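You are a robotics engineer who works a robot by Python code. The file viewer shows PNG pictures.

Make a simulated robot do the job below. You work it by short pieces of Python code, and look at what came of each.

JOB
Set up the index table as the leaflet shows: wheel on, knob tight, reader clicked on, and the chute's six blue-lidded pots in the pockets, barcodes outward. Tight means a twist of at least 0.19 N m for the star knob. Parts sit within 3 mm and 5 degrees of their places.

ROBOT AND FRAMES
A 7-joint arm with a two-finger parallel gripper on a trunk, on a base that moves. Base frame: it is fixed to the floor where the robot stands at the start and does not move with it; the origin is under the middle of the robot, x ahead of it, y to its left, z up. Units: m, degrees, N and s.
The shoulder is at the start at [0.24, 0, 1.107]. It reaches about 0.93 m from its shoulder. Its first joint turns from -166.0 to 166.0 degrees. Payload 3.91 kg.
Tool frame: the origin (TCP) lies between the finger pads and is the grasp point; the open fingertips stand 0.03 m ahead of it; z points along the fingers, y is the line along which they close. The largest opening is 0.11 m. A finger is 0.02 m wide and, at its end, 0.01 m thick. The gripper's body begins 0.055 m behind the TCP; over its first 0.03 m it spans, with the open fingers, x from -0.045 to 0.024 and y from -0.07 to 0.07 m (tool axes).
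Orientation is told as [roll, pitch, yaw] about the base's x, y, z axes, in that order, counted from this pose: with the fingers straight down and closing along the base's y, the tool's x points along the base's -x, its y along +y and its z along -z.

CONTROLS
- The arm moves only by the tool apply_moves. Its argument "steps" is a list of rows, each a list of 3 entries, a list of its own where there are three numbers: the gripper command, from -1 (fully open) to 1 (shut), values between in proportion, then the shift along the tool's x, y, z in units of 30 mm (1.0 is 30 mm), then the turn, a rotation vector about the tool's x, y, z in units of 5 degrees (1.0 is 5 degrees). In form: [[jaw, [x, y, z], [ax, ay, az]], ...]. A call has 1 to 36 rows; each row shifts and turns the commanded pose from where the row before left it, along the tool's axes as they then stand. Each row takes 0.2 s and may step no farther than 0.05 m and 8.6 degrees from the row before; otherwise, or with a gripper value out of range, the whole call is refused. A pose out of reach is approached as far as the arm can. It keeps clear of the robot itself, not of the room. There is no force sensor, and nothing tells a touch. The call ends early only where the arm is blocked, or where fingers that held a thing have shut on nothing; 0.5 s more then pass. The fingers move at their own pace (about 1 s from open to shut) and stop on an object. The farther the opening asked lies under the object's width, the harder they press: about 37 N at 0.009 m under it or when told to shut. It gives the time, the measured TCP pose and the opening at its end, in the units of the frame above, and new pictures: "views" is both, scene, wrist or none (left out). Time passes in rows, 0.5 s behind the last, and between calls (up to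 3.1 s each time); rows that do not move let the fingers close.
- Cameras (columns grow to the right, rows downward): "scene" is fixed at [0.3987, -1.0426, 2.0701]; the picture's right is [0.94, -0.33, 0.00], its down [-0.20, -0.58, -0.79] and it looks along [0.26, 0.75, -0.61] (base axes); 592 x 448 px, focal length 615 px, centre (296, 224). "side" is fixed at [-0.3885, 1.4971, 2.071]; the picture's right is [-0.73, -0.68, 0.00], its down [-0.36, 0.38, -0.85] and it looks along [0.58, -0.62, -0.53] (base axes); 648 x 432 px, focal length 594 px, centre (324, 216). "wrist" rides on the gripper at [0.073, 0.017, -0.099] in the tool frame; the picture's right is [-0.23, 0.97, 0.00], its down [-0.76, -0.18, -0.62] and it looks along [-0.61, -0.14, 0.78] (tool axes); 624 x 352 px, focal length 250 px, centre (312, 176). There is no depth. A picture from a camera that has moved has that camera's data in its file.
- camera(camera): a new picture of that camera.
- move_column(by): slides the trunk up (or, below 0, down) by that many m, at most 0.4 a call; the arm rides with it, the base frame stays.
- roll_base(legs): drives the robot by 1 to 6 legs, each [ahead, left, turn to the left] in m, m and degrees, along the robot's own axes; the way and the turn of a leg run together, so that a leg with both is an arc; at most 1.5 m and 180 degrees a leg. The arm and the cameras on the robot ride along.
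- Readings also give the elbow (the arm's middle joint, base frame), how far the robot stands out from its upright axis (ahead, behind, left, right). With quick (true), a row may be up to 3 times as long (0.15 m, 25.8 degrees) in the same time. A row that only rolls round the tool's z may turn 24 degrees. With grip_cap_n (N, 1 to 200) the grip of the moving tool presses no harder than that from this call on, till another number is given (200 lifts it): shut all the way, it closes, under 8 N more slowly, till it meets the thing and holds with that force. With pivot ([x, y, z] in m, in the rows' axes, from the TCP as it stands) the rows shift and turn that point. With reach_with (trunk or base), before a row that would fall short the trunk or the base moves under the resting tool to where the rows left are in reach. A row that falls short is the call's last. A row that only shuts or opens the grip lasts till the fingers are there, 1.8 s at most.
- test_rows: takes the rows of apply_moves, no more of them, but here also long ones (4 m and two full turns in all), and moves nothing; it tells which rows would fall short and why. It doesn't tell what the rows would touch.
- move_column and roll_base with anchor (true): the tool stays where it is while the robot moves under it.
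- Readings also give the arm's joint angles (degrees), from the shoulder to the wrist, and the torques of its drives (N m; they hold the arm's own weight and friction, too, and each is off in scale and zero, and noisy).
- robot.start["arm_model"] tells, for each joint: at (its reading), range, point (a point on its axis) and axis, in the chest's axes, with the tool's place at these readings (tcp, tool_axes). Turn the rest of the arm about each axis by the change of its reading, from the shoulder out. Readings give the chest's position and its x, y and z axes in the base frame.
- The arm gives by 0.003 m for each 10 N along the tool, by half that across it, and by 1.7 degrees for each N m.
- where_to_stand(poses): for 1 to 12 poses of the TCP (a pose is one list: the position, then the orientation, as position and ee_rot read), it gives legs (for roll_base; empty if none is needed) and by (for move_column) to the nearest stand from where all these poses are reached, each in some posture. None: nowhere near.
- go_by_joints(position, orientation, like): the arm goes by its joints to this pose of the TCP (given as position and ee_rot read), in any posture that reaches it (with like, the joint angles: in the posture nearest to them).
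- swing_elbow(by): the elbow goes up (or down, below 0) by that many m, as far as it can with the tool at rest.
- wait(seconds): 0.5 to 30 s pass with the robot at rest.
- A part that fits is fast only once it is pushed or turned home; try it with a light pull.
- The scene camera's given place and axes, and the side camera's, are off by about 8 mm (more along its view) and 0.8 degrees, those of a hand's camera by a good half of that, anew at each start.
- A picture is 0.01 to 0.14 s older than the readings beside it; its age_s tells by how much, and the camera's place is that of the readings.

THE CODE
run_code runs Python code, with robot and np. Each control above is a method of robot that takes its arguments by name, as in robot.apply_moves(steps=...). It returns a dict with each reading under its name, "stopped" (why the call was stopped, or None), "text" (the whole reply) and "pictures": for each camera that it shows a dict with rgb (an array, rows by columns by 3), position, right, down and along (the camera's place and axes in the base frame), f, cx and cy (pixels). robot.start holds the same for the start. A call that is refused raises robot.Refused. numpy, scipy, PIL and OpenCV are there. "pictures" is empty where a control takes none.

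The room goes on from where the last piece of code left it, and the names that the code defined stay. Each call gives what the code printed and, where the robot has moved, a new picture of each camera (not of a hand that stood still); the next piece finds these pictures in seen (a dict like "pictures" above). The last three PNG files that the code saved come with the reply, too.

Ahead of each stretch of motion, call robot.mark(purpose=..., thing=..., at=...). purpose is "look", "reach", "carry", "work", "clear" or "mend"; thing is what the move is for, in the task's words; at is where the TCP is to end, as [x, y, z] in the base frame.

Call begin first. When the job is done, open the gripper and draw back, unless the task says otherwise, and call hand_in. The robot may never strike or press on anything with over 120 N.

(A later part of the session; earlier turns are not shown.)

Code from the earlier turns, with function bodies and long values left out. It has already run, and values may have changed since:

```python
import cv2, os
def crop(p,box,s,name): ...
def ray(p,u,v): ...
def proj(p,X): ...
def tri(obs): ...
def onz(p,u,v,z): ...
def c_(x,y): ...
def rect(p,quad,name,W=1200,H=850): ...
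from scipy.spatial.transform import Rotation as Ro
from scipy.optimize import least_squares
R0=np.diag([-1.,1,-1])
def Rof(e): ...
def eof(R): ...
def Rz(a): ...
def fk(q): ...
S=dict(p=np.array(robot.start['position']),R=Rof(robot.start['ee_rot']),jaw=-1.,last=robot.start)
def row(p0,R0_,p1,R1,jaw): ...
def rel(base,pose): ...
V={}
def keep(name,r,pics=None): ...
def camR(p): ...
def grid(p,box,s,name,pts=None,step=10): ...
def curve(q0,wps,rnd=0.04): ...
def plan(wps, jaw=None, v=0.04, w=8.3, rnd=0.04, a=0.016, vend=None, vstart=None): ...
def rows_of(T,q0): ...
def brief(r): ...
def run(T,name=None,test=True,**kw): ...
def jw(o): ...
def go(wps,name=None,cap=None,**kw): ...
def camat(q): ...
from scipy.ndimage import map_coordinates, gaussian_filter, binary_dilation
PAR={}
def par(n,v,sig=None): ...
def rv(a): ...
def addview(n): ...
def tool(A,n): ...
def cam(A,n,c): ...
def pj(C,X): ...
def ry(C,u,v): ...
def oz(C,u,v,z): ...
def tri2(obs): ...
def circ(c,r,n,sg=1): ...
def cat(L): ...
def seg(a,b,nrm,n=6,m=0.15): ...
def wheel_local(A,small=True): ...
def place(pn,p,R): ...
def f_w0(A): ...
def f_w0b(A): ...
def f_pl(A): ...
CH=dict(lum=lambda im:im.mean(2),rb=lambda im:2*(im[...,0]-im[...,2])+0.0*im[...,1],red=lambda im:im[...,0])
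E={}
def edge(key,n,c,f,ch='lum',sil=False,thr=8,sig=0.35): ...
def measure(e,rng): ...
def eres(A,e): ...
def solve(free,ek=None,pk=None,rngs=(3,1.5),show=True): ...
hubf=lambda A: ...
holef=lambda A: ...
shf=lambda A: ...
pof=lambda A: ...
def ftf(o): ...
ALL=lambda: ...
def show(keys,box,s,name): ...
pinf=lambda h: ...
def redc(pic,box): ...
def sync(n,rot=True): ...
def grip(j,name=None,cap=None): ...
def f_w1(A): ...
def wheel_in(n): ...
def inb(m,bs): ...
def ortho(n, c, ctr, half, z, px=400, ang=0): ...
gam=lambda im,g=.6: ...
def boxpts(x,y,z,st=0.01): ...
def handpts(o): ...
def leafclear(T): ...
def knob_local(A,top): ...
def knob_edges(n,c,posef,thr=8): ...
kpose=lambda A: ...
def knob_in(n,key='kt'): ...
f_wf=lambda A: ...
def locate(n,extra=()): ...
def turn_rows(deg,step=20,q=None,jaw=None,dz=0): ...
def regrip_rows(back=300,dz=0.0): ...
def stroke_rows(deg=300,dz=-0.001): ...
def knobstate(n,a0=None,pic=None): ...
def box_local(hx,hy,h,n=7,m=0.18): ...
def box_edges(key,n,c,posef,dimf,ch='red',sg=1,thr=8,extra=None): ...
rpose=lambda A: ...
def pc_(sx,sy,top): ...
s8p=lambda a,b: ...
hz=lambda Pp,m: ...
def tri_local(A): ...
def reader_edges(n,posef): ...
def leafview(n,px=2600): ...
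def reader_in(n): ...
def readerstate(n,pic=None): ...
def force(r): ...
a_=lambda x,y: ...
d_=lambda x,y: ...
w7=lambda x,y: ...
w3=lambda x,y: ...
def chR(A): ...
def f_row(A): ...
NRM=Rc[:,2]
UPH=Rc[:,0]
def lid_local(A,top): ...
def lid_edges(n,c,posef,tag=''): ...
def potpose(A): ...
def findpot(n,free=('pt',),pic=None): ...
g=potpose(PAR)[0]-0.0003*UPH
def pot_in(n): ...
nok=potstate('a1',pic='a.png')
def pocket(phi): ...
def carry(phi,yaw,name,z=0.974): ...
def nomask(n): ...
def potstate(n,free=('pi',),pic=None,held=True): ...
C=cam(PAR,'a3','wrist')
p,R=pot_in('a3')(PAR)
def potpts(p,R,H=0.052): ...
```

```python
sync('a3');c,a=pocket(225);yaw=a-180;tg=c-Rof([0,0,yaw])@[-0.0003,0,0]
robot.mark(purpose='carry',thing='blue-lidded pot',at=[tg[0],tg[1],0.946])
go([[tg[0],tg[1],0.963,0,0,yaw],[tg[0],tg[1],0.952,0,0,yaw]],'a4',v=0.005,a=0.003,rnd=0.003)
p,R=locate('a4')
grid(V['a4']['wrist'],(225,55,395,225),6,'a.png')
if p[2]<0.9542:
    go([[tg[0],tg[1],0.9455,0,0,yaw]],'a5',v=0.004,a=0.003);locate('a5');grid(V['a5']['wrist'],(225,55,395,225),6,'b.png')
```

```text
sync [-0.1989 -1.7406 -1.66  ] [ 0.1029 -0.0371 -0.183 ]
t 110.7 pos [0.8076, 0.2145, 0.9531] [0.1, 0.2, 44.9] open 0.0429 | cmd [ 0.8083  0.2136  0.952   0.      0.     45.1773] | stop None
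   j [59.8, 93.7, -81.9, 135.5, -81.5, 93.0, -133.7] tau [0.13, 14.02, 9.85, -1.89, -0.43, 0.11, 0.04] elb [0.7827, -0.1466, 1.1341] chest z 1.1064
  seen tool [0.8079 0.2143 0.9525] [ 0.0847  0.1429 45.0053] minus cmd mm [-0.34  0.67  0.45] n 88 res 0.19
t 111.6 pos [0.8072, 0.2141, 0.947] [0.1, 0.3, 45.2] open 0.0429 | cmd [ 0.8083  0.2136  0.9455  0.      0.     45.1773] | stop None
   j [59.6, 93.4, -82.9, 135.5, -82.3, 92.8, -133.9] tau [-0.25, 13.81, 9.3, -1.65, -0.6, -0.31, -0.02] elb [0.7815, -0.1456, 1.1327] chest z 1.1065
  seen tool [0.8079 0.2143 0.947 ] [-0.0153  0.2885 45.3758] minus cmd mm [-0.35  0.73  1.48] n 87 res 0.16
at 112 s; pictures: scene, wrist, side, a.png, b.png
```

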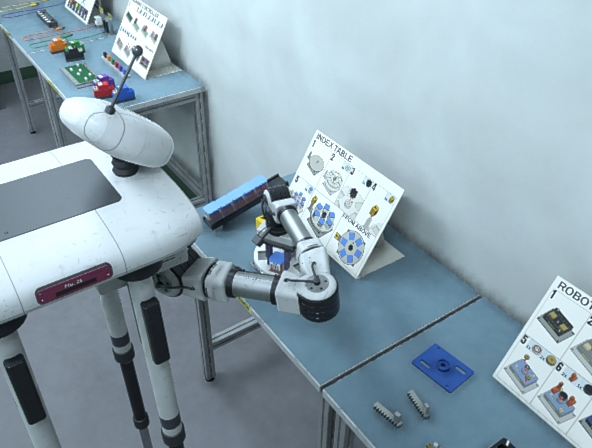

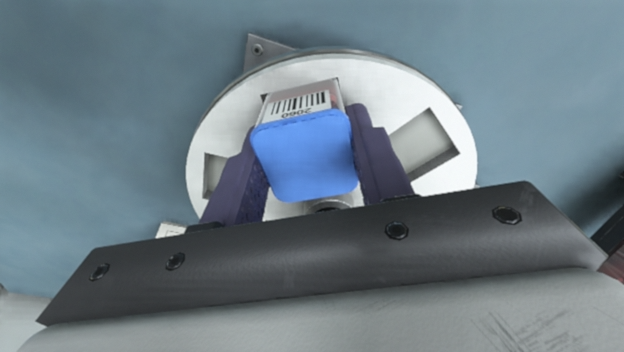

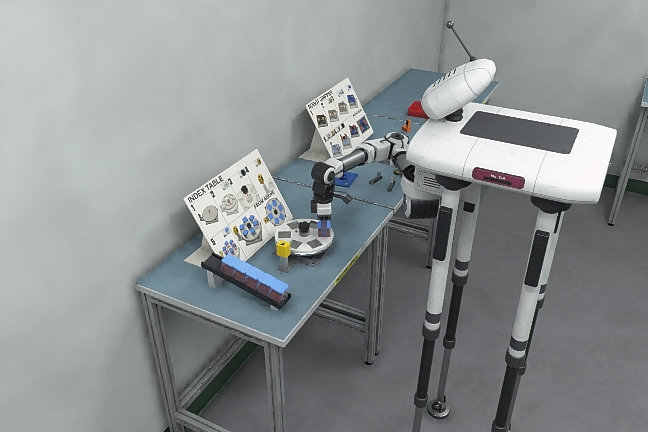

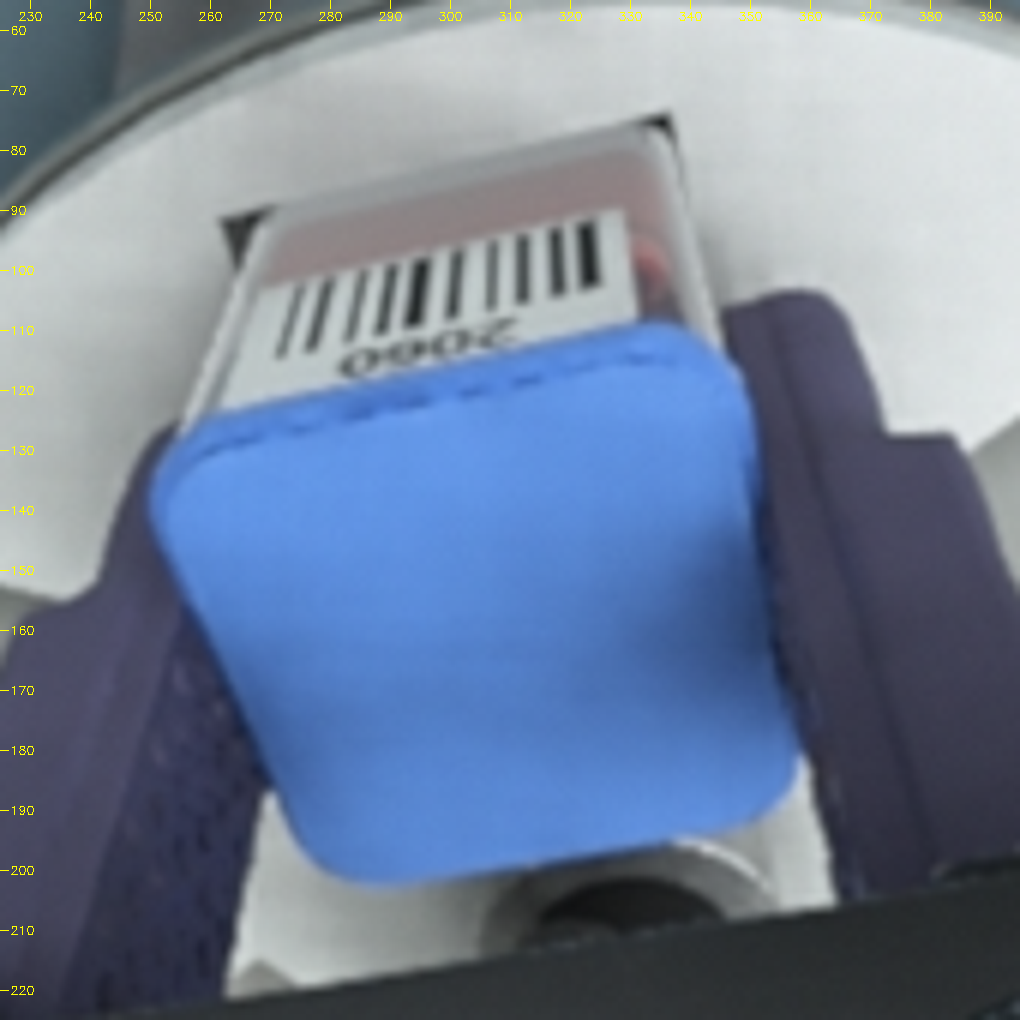

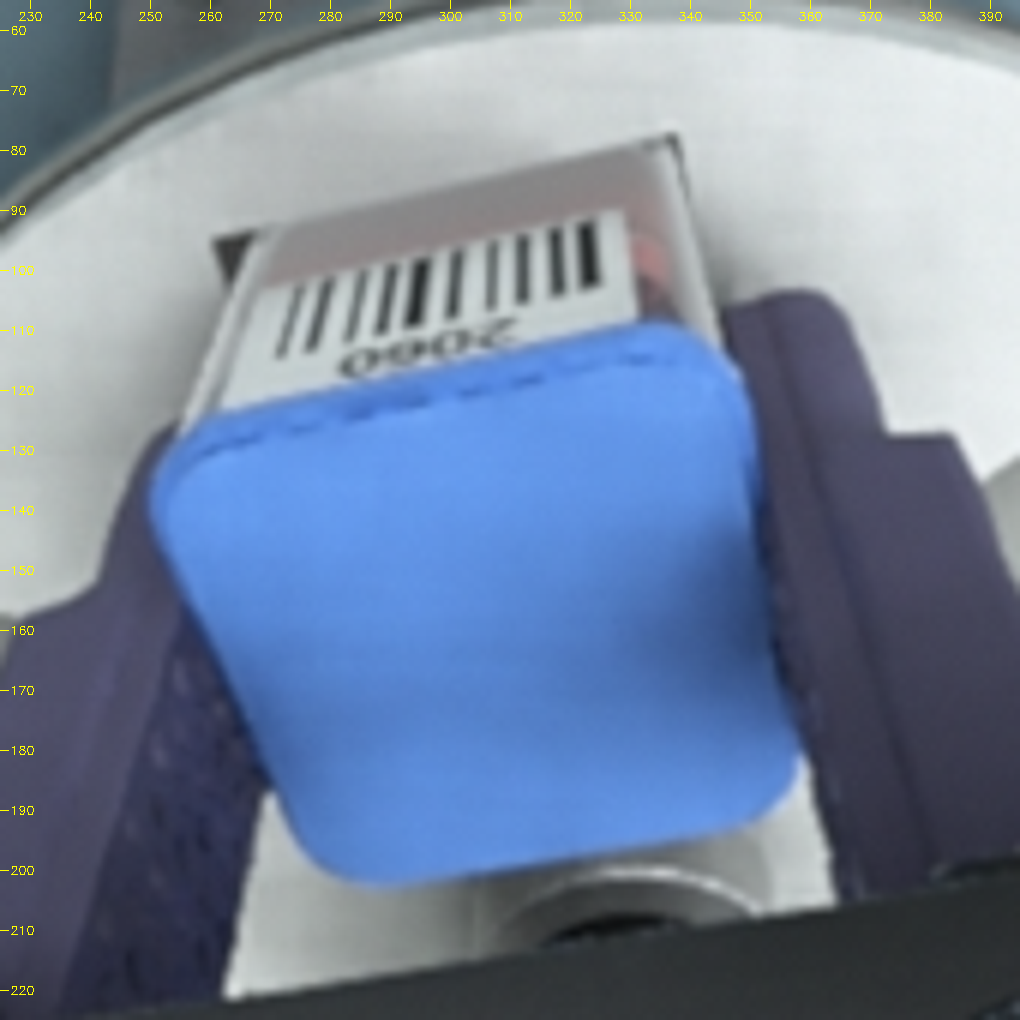

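```python
SY=dict(s3=[2.4035,0.4813,0.7508,-0.0401,0.018,-0.0597],s7=[-0.1389,0.1824,-0.2764,0,0,0],k0=[-1.9407,-0.9403,0.1036,0.0566,-0.2022,-0.1702],k3=[0.8985,-1.3518,-0.1378,0.0275,0.3111,0.0255],r0=[-1.1874,-0.1067,-0.5856,0.3096,-0.007,-0.2782],r3=[-0.675,1.1641,-1.709,-0.1483,-0.2999,0.4534],a0=[-0.5323,-1.1823,1.4086,0.0682,-0.2403,-0.1107],a3=[-0.1989,-1.7406,-1.66,0.1029,-0.0371,-0.183])
def H_(q): M=np.eye(4);M[:3,:3]=Rof(q[3:6]);M[:3,3]=q[:3];return M
G=np.eye(4);chain={}
for n,v in V.items():
    if 'q' not in v: continue
    chain[n]=G@H_(v['q'])
    if n in SY: G=G@H_(v['q'])@np.linalg.inv(H_(v['q']+np.array(SY[n])*[.001,.001,.001,1,1,1]))
def GG(x): M=np.eye(4);M[:3,:3]=rv(x[3:]);M[:3,3]=x[:3];return M
def rs(x,n):
    M=GG(x)@chain[n];p,R=tool(PAR,n);return np.r_[(p-M[:3,3])*1000,Ro.from_matrix(R@M[:3,:3].T).as_rotvec(degrees=True)*4]
fr=['s2','s3','s4','s5','s7','k0','k1','k3','k8','k14','r0','r1','r3','a0','a1','a3','a4']
sol=least_squares(lambda x:np.concatenate([rs(x,n) for n in fr]),np.zeros(6)).x;print(sol)
for n in fr+['a5']: print(n,np.round(rs(sol,n)/[1,1,1,4,4,4],2))
M=GG(sol)@chain['a5'];print(M[:3,3],eof(M[:3,:3]),S['q'])
```

```text
[ 0.0018  0.001  -0.0003 -0.0715 -0.0468 -0.1603]
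s2 [-0.17 -0.19  0.34 -0.1   0.17  0.36]
s3 [1.31 0.83 0.23 0.08 0.07 0.11]
s4 [ 1.29  0.61 -0.01  0.02 -0.   -0.08]
s5 [ 0.62  1.25  0.38  0.01 -0.04  0.29]
s7 [ 0.8   0.81  0.57 -0.12  0.03  0.17]
k0 [-0.77  0.37 -0.16  0.15 -0.14 -0.07]
k1 [-0.4   0.33 -0.05  0.15 -0.23  0.03]
k3 [ 0.24 -0.72 -0.19 -0.12  0.02 -0.04]
k8 [ 0.17 -0.83  0.02 -0.08 -0.1  -0.02]
k14 [-0.07 -0.71  0.48 -0.15  0.09 -0.1 ]
r0 [-1.18 -1.14 -0.26  0.19 -0.01 -0.32]
r1 [-0.52 -0.84  0.22  0.18  0.19  0.07]
r3 [ 0.51  1.72 -0.62 -0.14  0.06  0.13]
a0 [-0.36  0.17  0.59 -0.01 -0.16  0.03]
a1 [-0.48  0.61 -0.71 -0.05  0.14  0.06]
a3 [-0.35 -1.49 -0.64  0.09 -0.11 -0.15]
a4 [-0.65 -0.79 -0.19  0.04  0.05 -0.32]
a5 [-0.64 -0.72  0.83 -0.13  0.08  0.05]
[0.8086 0.215  0.9461] [ 0.019   0.1409 45.3258] [ 0.8083  0.2136  0.9455  0.      0.     45.1773]
at 112 s; pictures: none, as the robot has not moved
```

```python
S['q']=np.r_[M[:3,3],eof(M[:3,:3])]
M1=GG(sol)@chain['a1'];GRASP=M1[:3,3].copy();print(GRASP,eof(M1[:3,:3]))
def fetch(tag,yaw=14.85):
    q=S['q'].copy();pit=-12 if yaw>-90 else 12
    robot.mark(purpose='clear',thing='blue-lidded pot',at=[q[0],q[1],1.0])
    grip(jw(0.058))
    T=plan([[q[0],q[1],1.02,0,0,q[5],jw(0.058)],[*(GRASP+0.085*NRM),0,pit,yaw,jw(0.064)],[*GRASP,0,pit,yaw]],rnd=[0.03,0.035],v=0.042,a=0.014,vend=(0.02,0.014))
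    print(len(T),leafclear(T));assert leafclear(T)>0.02
    robot.mark(purpose='reach',thing='blue-lidded pot',at=list(GRASP))
    run(T,tag+'1');addview(tag+'1')
    nok=potstate(tag+'1',pic='a.png',held=False)
    assert np.abs(PAR['pi'][:3]).max()<0.003 and nok>20
    grip(1,tag+'2');assert 0.041<S['last']['opening']<0.045
par('lid',[0.0226,0.022,0.0068,0.0028],np.array([.001,.0001,.002,.001]))
fetch('b')
```

```text
[0.6921 0.54   0.9267] [  0.0534 -11.849   14.7544]
t 112.4 pos [0.808, 0.2146, 0.9465] [0.1, 0.3, 45.2] open 0.058 | cmd [ 0.8086  0.215   0.9461  0.019   0.1409 45.3258] | stop None
   j [59.5, 93.4, -83.1, 135.3, -82.5, 92.7, -134.0] tau [0.7, 13.88, 9.61, -0.84, -0.28, 0.32, -0.01] elb [0.7841, -0.1437, 1.1288] chest z 1.1065
15 0.177
t 115.9 pos [0.6917, 0.5401, 0.9253] [0.0, -12.2, 14.8] open 0.0647 | cmd [  0.6921   0.54     0.9267   0.     -12.      14.85  ] | stop None
   j [-1.9, 103.1, -96.2, 110.0, -91.1, 84.2, -67.9] tau [0.28, 17.31, 10.27, -2.09, -0.53, 0.29, 0.01] elb [0.8295, 0.218, 1.1849] chest z 1.1066
pi [ 0.0001  0.0012 -0.0009  0.0162 -0.0387 -0.1734] +- [0.0001 0.     0.0002 0.098  0.1872 0.234 ]
{'l1b1wrist': (20, 0.21), 'l0b1wrist': (14, 0.3)}
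{}
t 117.5 pos [0.6918, 0.5401, 0.9252] [0.3, -12.2, 14.7] open 0.0428 | cmd [  0.6921   0.54     0.9267   0.     -12.      14.85  ] | stop None
   j [-1.9, 103.1, -96.2, 110.0, -91.2, 84.2, -67.9] tau [0.31, 17.44, 10.38, -1.67, -0.39, 0.42, 0.06] elb [0.8295, 0.218, 1.1849] chest z 1.1066
at 118 s; pictures: scene, wrist, side, a.png
```

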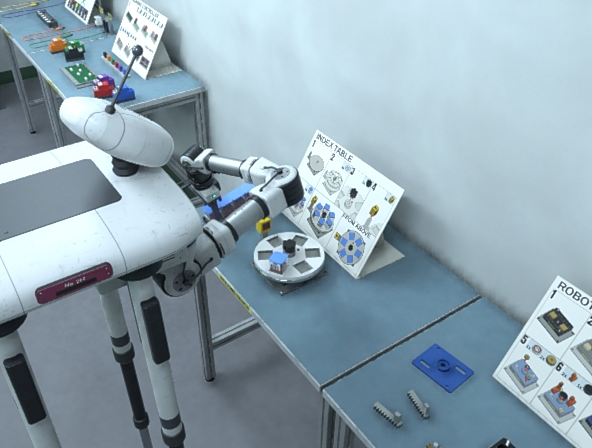

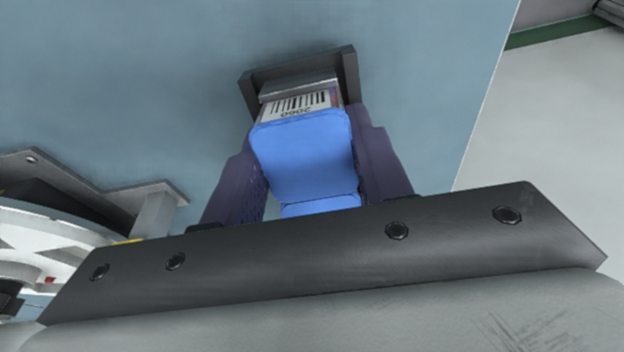

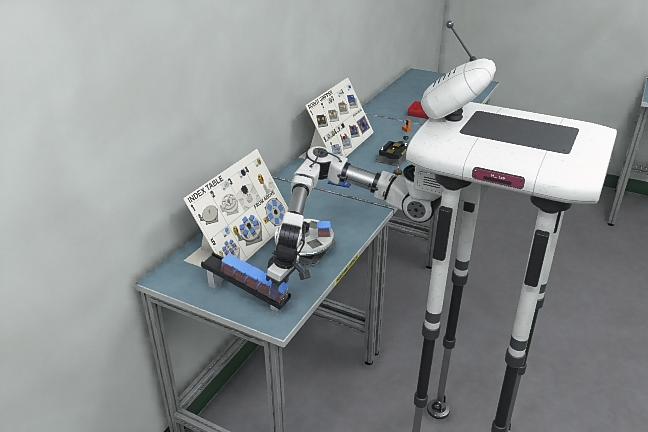

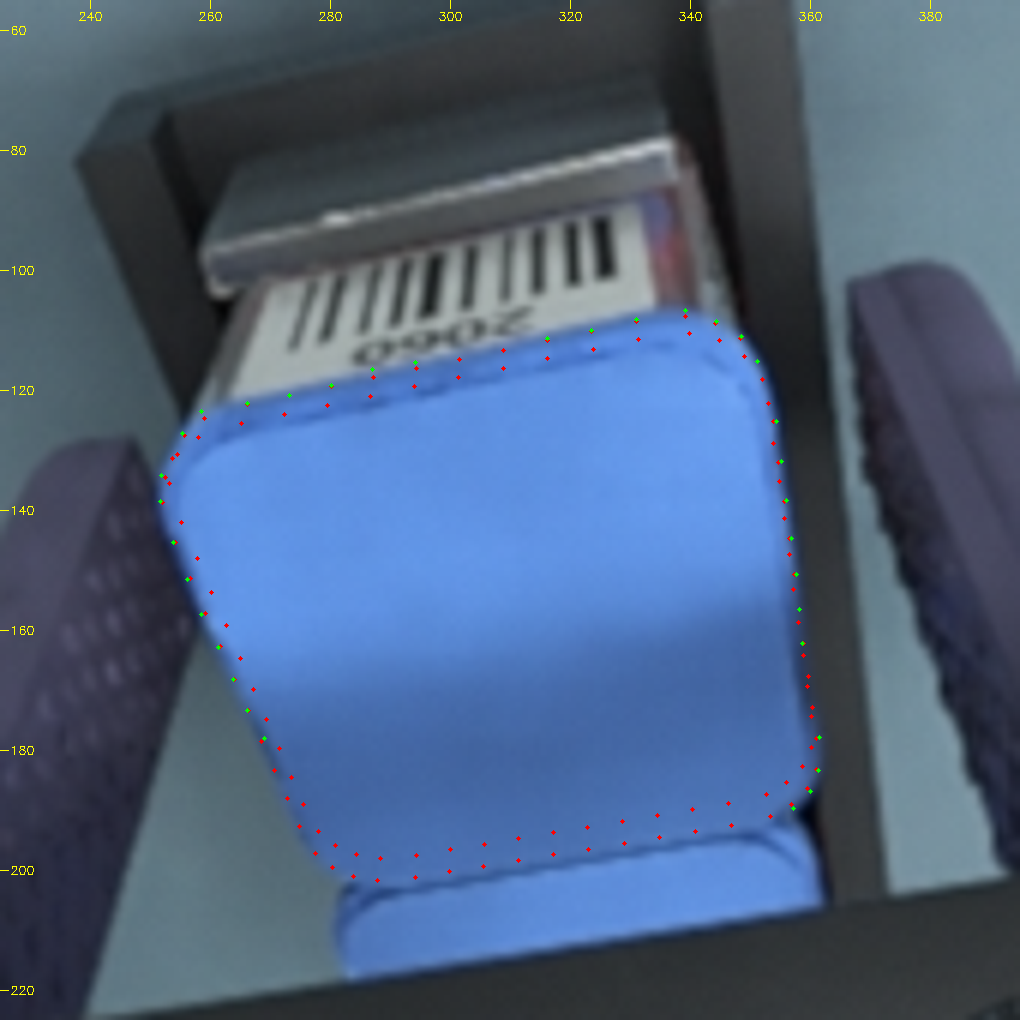

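```python
def carry(phi,yaw,name,z=0.968):
    c,a=pocket(phi);yaw=yaw+PAR['wf'][3]-15;q=S['q'].copy()
    T=plan([[*(q[:3]+0.10*NRM),*q[3:6]],[c[0],c[1],1.028,0,0,yaw],[c[0],c[1],z,0,0,yaw]],rnd=[0.04,0.025],v=0.042,a=0.012,vstart=(0.05,0.016),vend=(0.01,0.008))
    print(len(T),leafclear(T));assert leafclear(T)>0.02
    robot.mark(purpose='carry',thing='blue-lidded pot',at=[c[0],c[1],0.946])
    run(T,name);locate(name)
def bottomx(n):
    # profile across the pot's lower front edge, in tool x, at 48 mm depth
    C=cam(PAR,None,'wrist');xs=np.arange(0.017,0.026,0.0001);g=V[n]['wrist']['rgb'].astype(float).mean(2);out=[]
    for ys in (np.linspace(-.012,0,10),np.linspace(0,.012,10)):
        X=np.stack(np.meshgrid(xs,ys,[0.048],indexing='ij'),-1)[:,:,0];u=pj(C,X);pr=map_coordinates(g,[u[...,1]-.5,u[...,0]-.5],order=3).mean(1)
        d=pr[:-6]-pr[6:];out.append((round(xs[3:-3][d.argmax()],4),round(d.max())))
    return out
carry(165,-15,'b3');potstate('a3');potstate('b3',pic='a.png');print(bottomx('a3'),bottomx('b3'))
```

```text
16 0.185
t 121.1 pos [0.7896, 0.2805, 0.9678] [0.0, -0.2, -14.8] open 0.0428 | cmd [  0.7902   0.2814   0.968    0.       0.     -14.8227] | stop None
   j [47.9, 99.8, -82.4, 132.4, -77.9, 88.9, -65.1] tau [0.93, 14.22, 9.47, -2.04, -0.22, 0.24, -0.02] elb [0.8172, -0.0788, 1.172] chest z 1.1066
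  seen tool [0.7902 0.2809 0.9678] [  0.0625  -0.2395 -14.8001] minus cmd mm [ 0.02 -0.45 -0.19] n 73 res 0.18
pi [-0.0011 -0.0001  0.0003  0.0152 -0.1074  0.2782] +- [0.0001 0.0001 0.0002 0.0983 0.1747 0.2226]
{'l1a3wrist': (29, 1.23), 'l0a3wrist': (13, 0.29)}
{}
pi [-0.0001 -0.0002 -0.0006  0.0014 -0.0693  0.1351] +- [0.0001 0.0001 0.0002 0.0978 0.1755 0.2173]
{'l1b3wrist': (17, 0.54), 'l0b3wrist': (14, 0.28)}
{}
[(np.float64(0.0217), 58), (np.float64(0.0217), 55)] [(np.float64(0.0215), 63), (np.float64(0.0216), 63)]
at 121 s; pictures: scene, wrist, side, a.png
```

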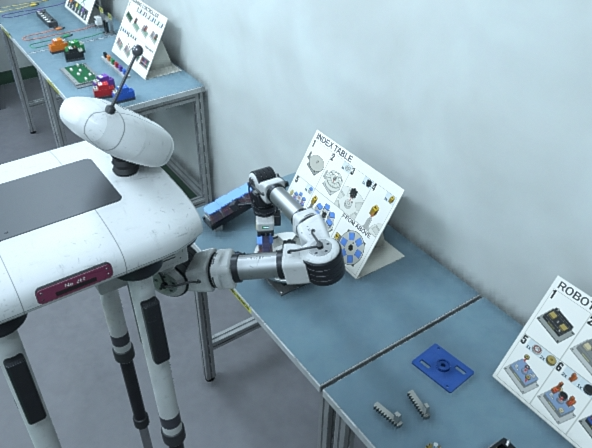

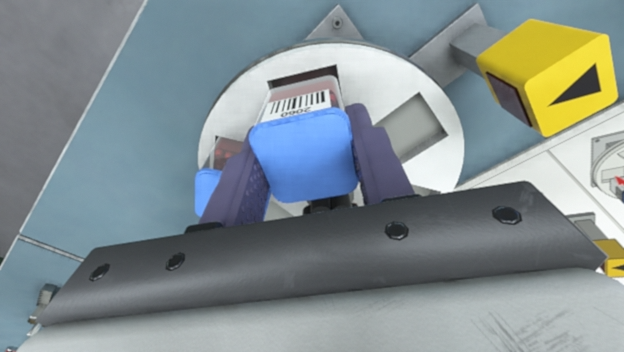

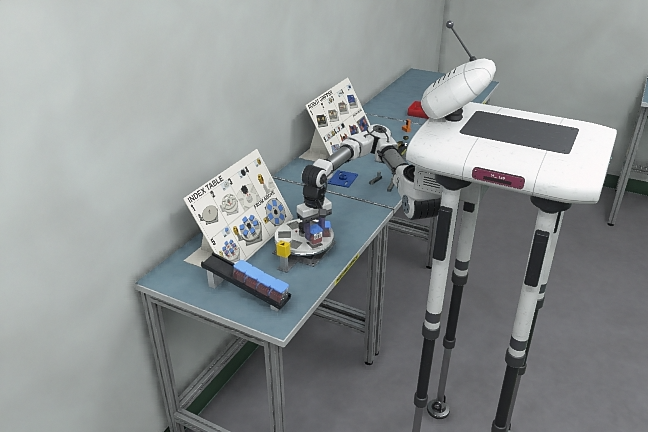

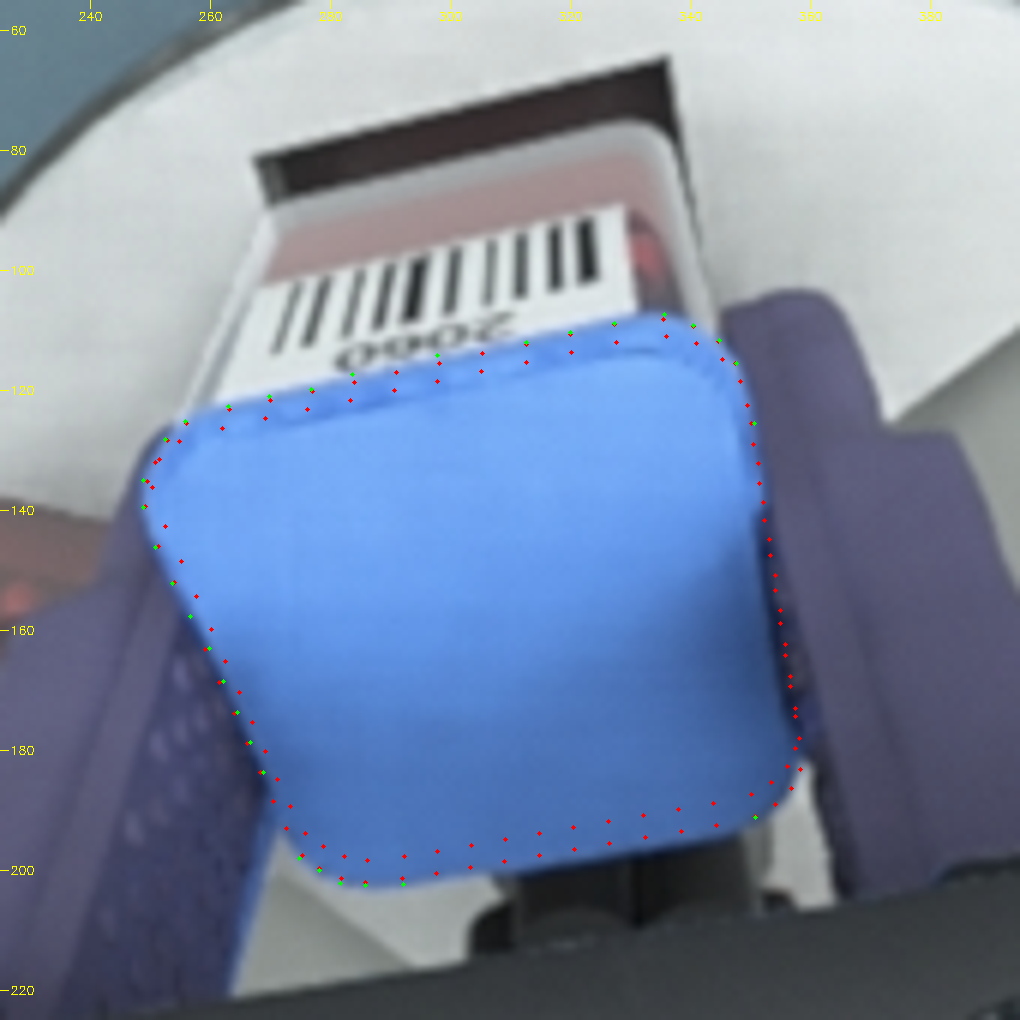

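```python
def put(tag,phi,ox=-0.0003,zf=0.9458):
    n=tag+'3';p,R=tool(PAR,n);q=S['q'].copy();c,a=pocket(phi)
    err=(p+R@[0,0,0.048])-(q[:3]+Rof(q[3:6])@[0,0,0.048])
    tg=c-Rof(q[3:6])@[ox,0,0]-0.75*err
    go([[tg[0],tg[1],0.962,*q[3:6]],[tg[0],tg[1],zf,*q[3:6]]],tag+'4',v=0.0045,a=0.003,rnd=0.003)
    p,R=locate(tag+'4');print('  off pocket (radial, tangential) mm',(Rz(-a)@(p-c)*1000)[:2])
    grid(V[tag+'4']['wrist'],(225,55,395,225),5,'b.png');return p[2]<0.9485
print(put('b',165))
```

```text
t 122.8 pos [0.7899, 0.2807, 0.9456] [0.0, -0.2, -14.8] open 0.0428 | cmd [  0.7897   0.2818   0.9458   0.       0.     -14.8227] | stop None
   j [47.5, 98.6, -85.6, 132.9, -81.0, 87.3, -64.5] tau [0.48, 13.98, 9.49, -1.03, -0.35, 0.27, -0.04] elb [0.8211, -0.079, 1.1625] chest z 1.1066
  seen tool [0.79   0.2819 0.9467] [  0.1157  -0.2259 -14.766 ] minus cmd mm [0.32 0.15 0.87] n 66 res 0.21
  off pocket (radial, tangential) mm [ 0.2845 -0.5156]
True
at 123 s; pictures: scene, wrist, side, b.png
```

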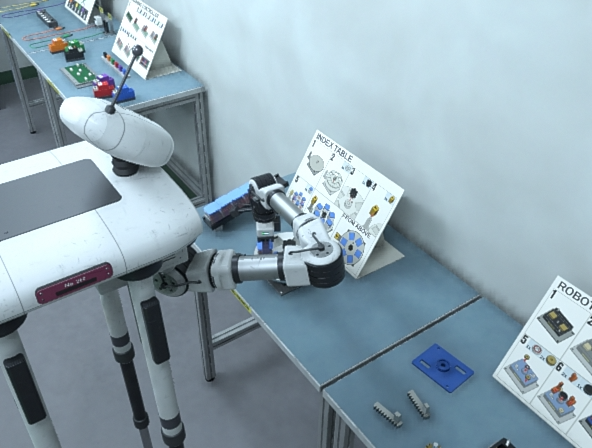

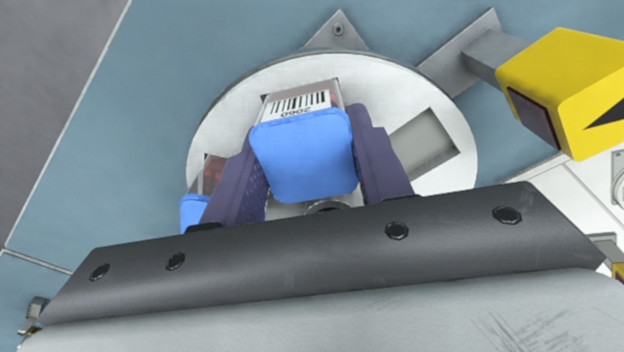

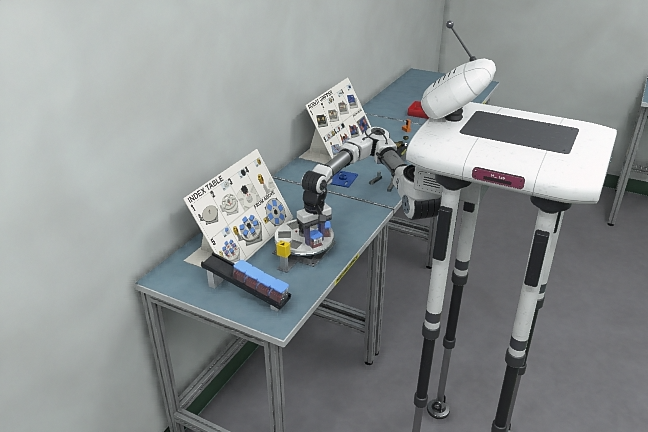

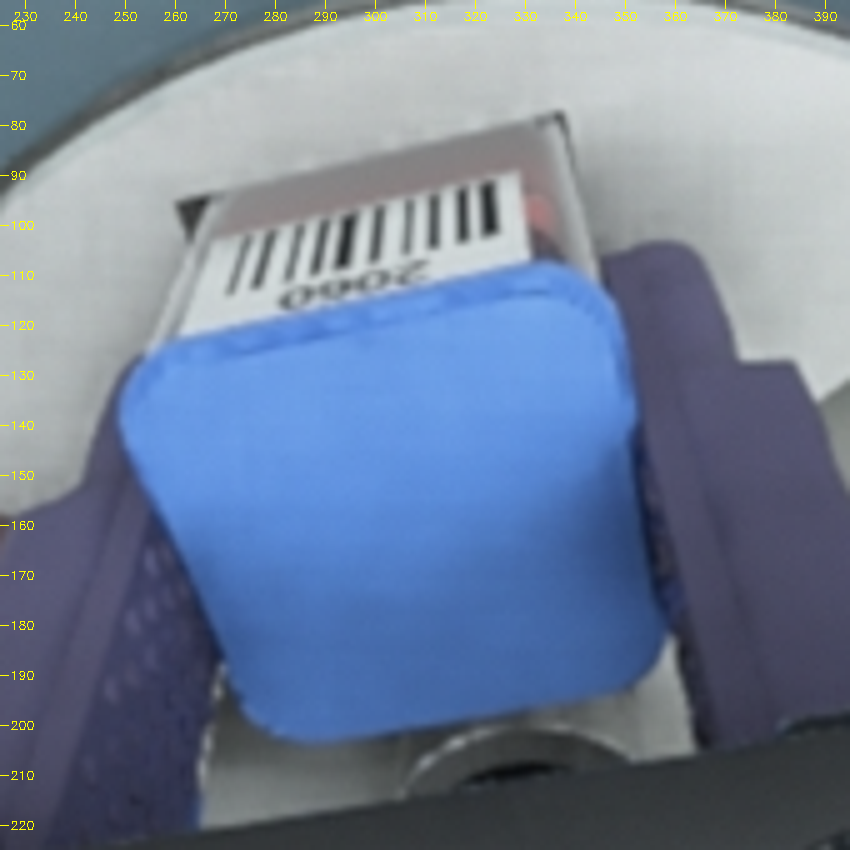

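```python
fetch('c')
def has_label(n):
    g=V[n]['wrist']['rgb'].astype(float).mean(2);t=V['a2']['wrist']['rgb'].astype(float).mean(2)[94:114,278:322]
    return float(cv2.matchTemplate(g[84:124,266:334].astype(np.float32),t.astype(np.float32),cv2.TM_CCOEFF_NORMED).max())
print('label',has_label('b2'),has_label('c2'));assert has_label('c2')>0.7
carry(105,-75,'c3');print(bottomx('c3'));show(['wc3'],(190,30,480,220),4,'a.png')
```

```text
t 123.5 pos [0.7899, 0.2807, 0.9455] [0.0, -0.2, -14.8] open 0.0579 | cmd [  0.7897   0.2818   0.9458   0.       0.     -14.8227] | stop None
   j [47.5, 98.6, -85.6, 132.9, -81.0, 87.3, -64.5] tau [0.22, 14.72, 9.29, -1.76, -0.21, 0.33, -0.02] elb [0.8211, -0.079, 1.1625] chest z 1.1066
14 0.178
t 126.8 pos [0.6923, 0.5401, 0.9263] [0.0, -11.9, 14.7] open 0.0638 | cmd [  0.6921   0.54     0.9267   0.     -12.      14.85  ] | stop None
   j [-1.9, 102.8, -95.9, 109.8, -91.1, 84.6, -68.0] tau [0.69, 17.04, 10.53, -1.41, -0.51, 0.41, -0.01] elb [0.8315, 0.2191, 1.1839] chest z 1.1071
pi [-0.0004 -0.0017  0.0002 -0.0149  0.0501 -0.3003] +- [0.0001 0.0001 0.0002 0.0989 0.1839 0.242 ]
{'l1c1wrist': (18, 0.28), 'l0c1wrist': (14, 0.23)}
{}
t 128.3 pos [0.6923, 0.5401, 0.9263] [0.0, -11.9, 14.7] open 0.0433 | cmd [  0.6921   0.54     0.9267   0.     -12.      14.85  ] | stop None
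   j [-1.9, 102.7, -95.9, 109.8, -91.1, 84.6, -68.0] tau [0.25, 17.61, 10.31, -1.77, -0.35, 0.42, 0.03] elb [0.8315, 0.2191, 1.1839] chest z 1.107
label 0.9395503997802734 0.9557801485061646
20 0.13
t 132.6 pos [0.8378, 0.3311, 0.968] [0.1, 0.2, -74.8] open 0.0427 | cmd [  0.8395   0.331    0.968    0.       0.     -74.8227] | stop None
   j [39.7, 106.9, -89.4, 119.4, -75.1, 82.2, -11.3] tau [0.32, 15.56, 10.59, -2.0, -0.26, 0.26, 0.03] elb [0.8318, -0.0274, 1.2134] chest z 1.107
  seen tool [0.8408 0.3317 0.9673] [  0.158    0.0871 -74.7077] minus cmd mm [ 1.33  0.67 -0.65] n 81 res 0.23
[(np.float64(0.0224), 43), (np.float64(0.0225), 59)]
at 133 s; pictures: scene, wrist, side, a.png
```

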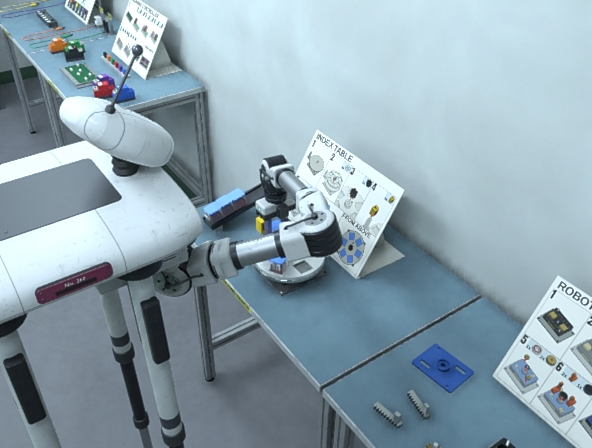

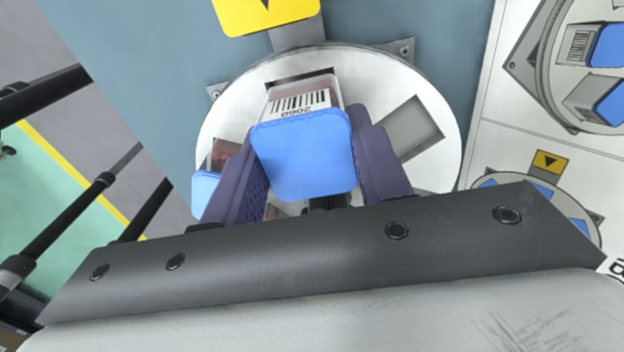

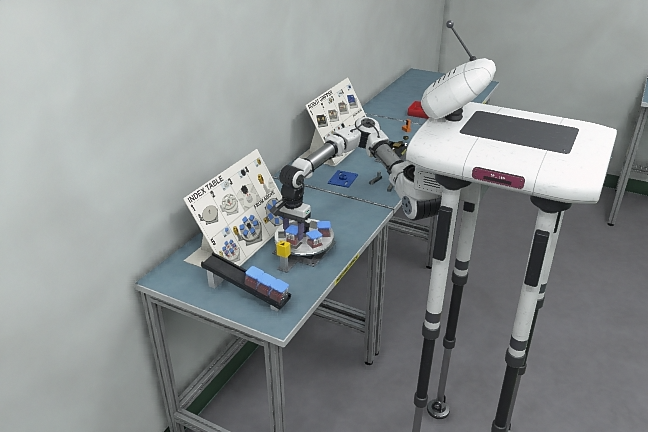

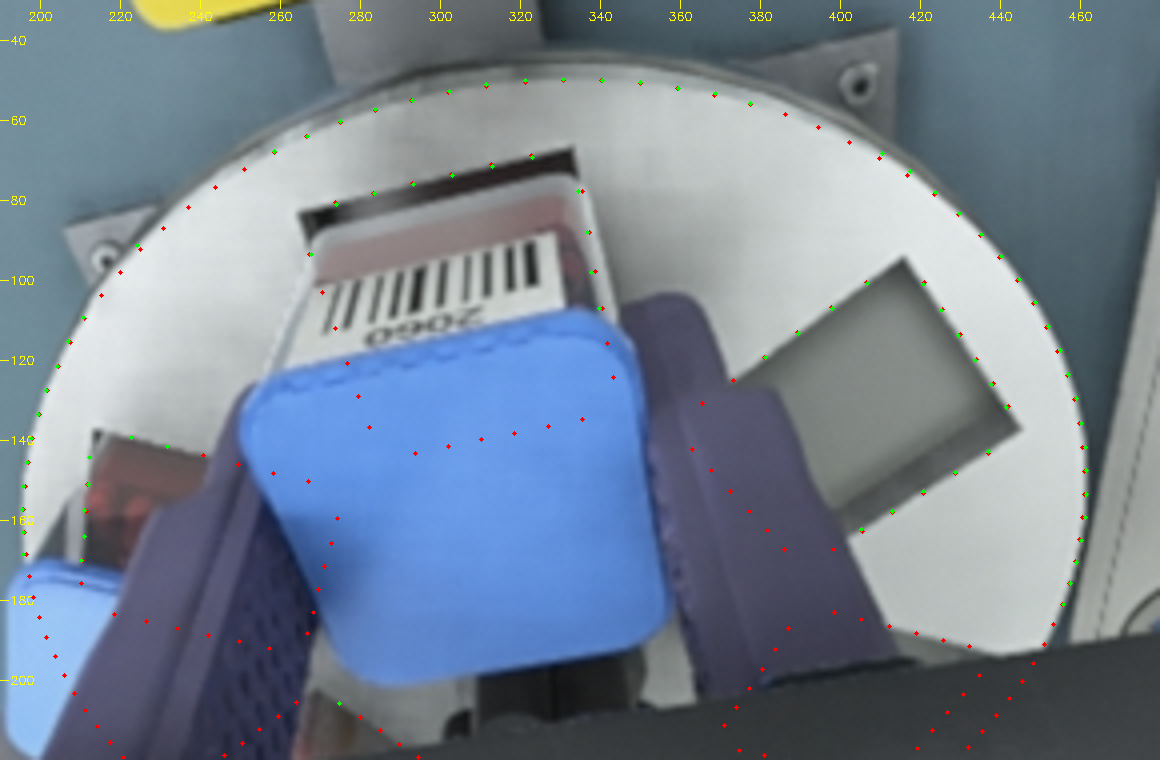

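```python
print(put('c',105,ox=0.0003,zf=0.9466))
```

```text
t 134.4 pos [0.8377, 0.3308, 0.947] [0.1, 0.2, -74.8] open 0.0427 | cmd [  0.8385   0.3301   0.9466   0.       0.     -74.8227] | stop None
   j [39.4, 105.6, -91.7, 120.3, -77.5, 80.6, -10.5] tau [0.71, 14.43, 9.1, -2.37, -0.22, 0.25, -0.06] elb [0.8336, -0.0279, 1.2045] chest z 1.1071
  seen tool [0.8392 0.3308 0.9473] [  0.1892   0.1237 -74.7195] minus cmd mm [0.67 0.71 0.7 ] n 79 res 0.27
  off pocket (radial, tangential) mm [-0.0728  0.3621]
True
at 134 s; pictures: scene, wrist, side, b.png
```

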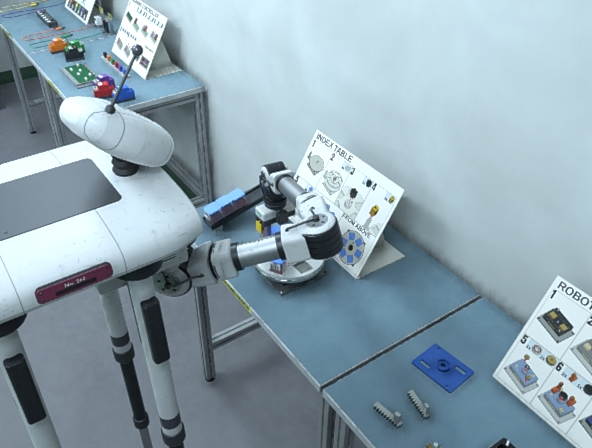

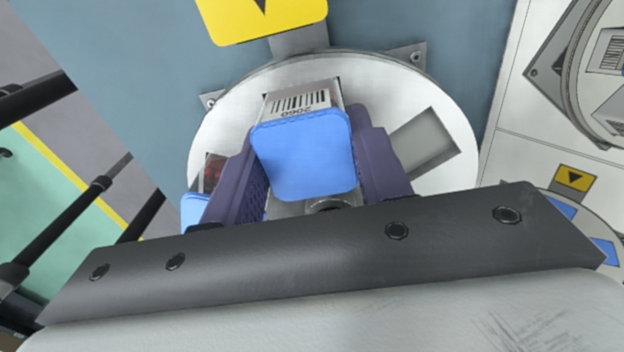

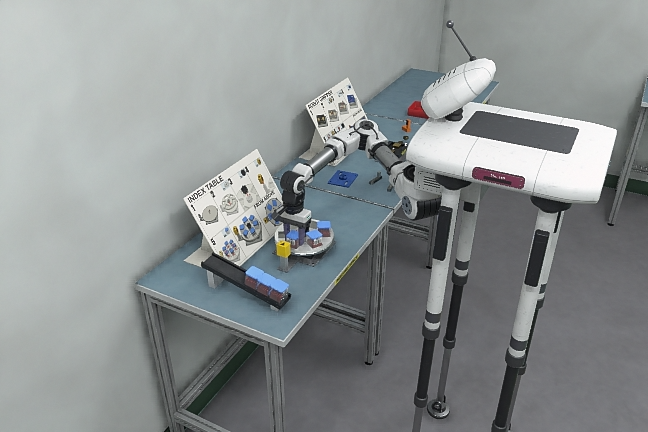

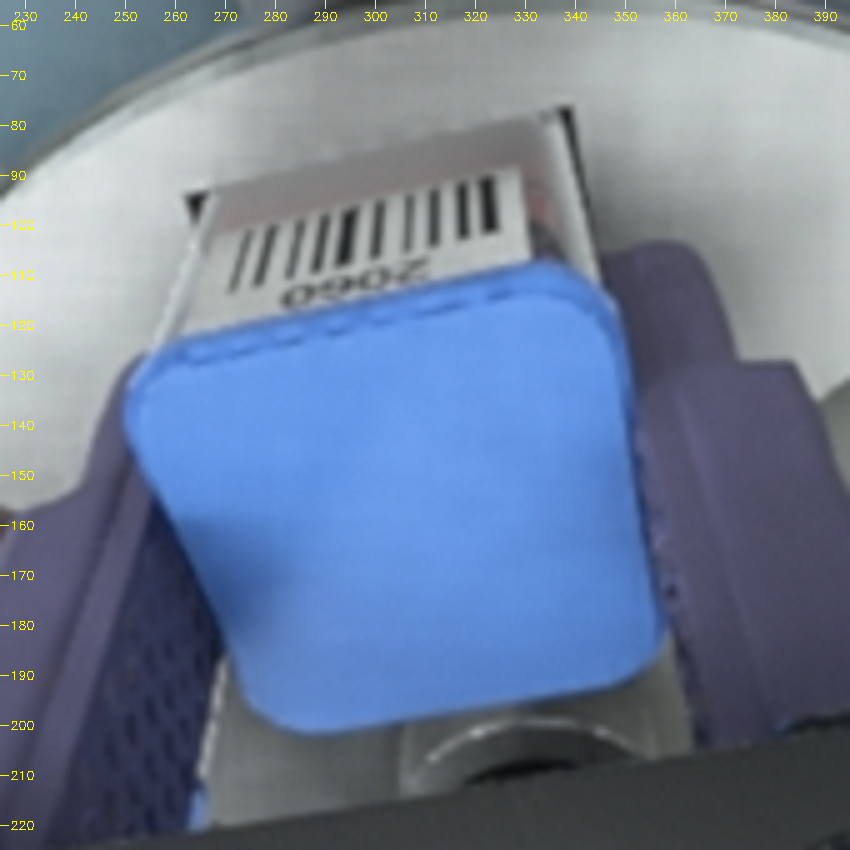

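```python
fetch('d');dz=PAR['pi'][2]
print('label',has_label('d2'));assert has_label('d2')>0.7
carry(45,-135,'d3');print(bottomx('d3'));show(['wd3'],(190,30,480,220),4,'a.png')
grid(V['d3']['side'],(240,260,305,320),14,'b.png')
```

```text
t 135.2 pos [0.8377, 0.3301, 0.9461] [0.1, 0.2, -74.8] open 0.0579 | cmd [  0.8385   0.3301   0.9466   0.       0.     -74.8227] | stop None
   j [39.4, 105.5, -91.8, 120.3, -77.5, 80.5, -10.5] tau [0.22, 15.6, 10.37, -1.7, -0.29, 0.26, 0.03] elb [0.8303, -0.0326, 1.2016] chest z 1.107
18 0.117
t 139.3 pos [0.6911, 0.5398, 0.9264] [-0.1, -12.2, 14.7] open 0.0638 | cmd [  0.6921   0.54     0.9267   0.     -12.      14.85  ] | stop None
   j [-2.1, 103.3, -96.4, 109.9, -91.0, 84.2, -67.7] tau [0.22, 17.23, 10.43, -2.27, -0.49, 0.38, 0.05] elb [0.8266, 0.2209, 1.1867] chest z 1.107
pi [-0.0014 -0.0029  0.0001 -0.0116  0.1328  0.1711] +- [0.0001 0.0001 0.0002 0.0986 0.1792 0.2749]
{'l1d1wrist': (20, 0.29), 'l0d1wrist': (13, 0.2)}
{}
t 141.0 pos [0.691, 0.5399, 0.9264] [-0.1, -12.2, 14.7] open 0.0431 | cmd [  0.6921   0.54     0.9267   0.     -12.      14.85  ] | stop None
   j [-2.1, 103.2, -96.4, 109.9, -91.0, 84.2, -67.7] tau [0.06, 17.29, 10.29, -1.66, -0.46, 0.39, -0.04] elb [0.8266, 0.2209, 1.1867] chest z 1.107
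label 0.9566826820373535
27 0.059
t 146.8 pos [0.9063, 0.3134, 0.9689] [0.1, 0.2, -134.7] open 0.0431 | cmd [   0.9072    0.3131    0.968     0.        0.     -134.8227] | stop None
   j [41.3, 104.7, -90.2, 110.0, -76.4, 84.8, 37.9] tau [0.21, 16.12, 10.37, -2.51, -0.33, 0.28, -0.07] elb [0.8288, -0.0415, 1.1971] chest z 1.1071
  seen tool [0.9083 0.3137 0.9689] [   0.1299    0.1336 -134.5863] minus cmd mm [1.17 0.6  0.91] n 82 res 0.22
[(np.float64(0.0213), 36), (np.float64(0.0215), 59)]
at 147 s; pictures: scene, wrist, side, a.png, b.png
```

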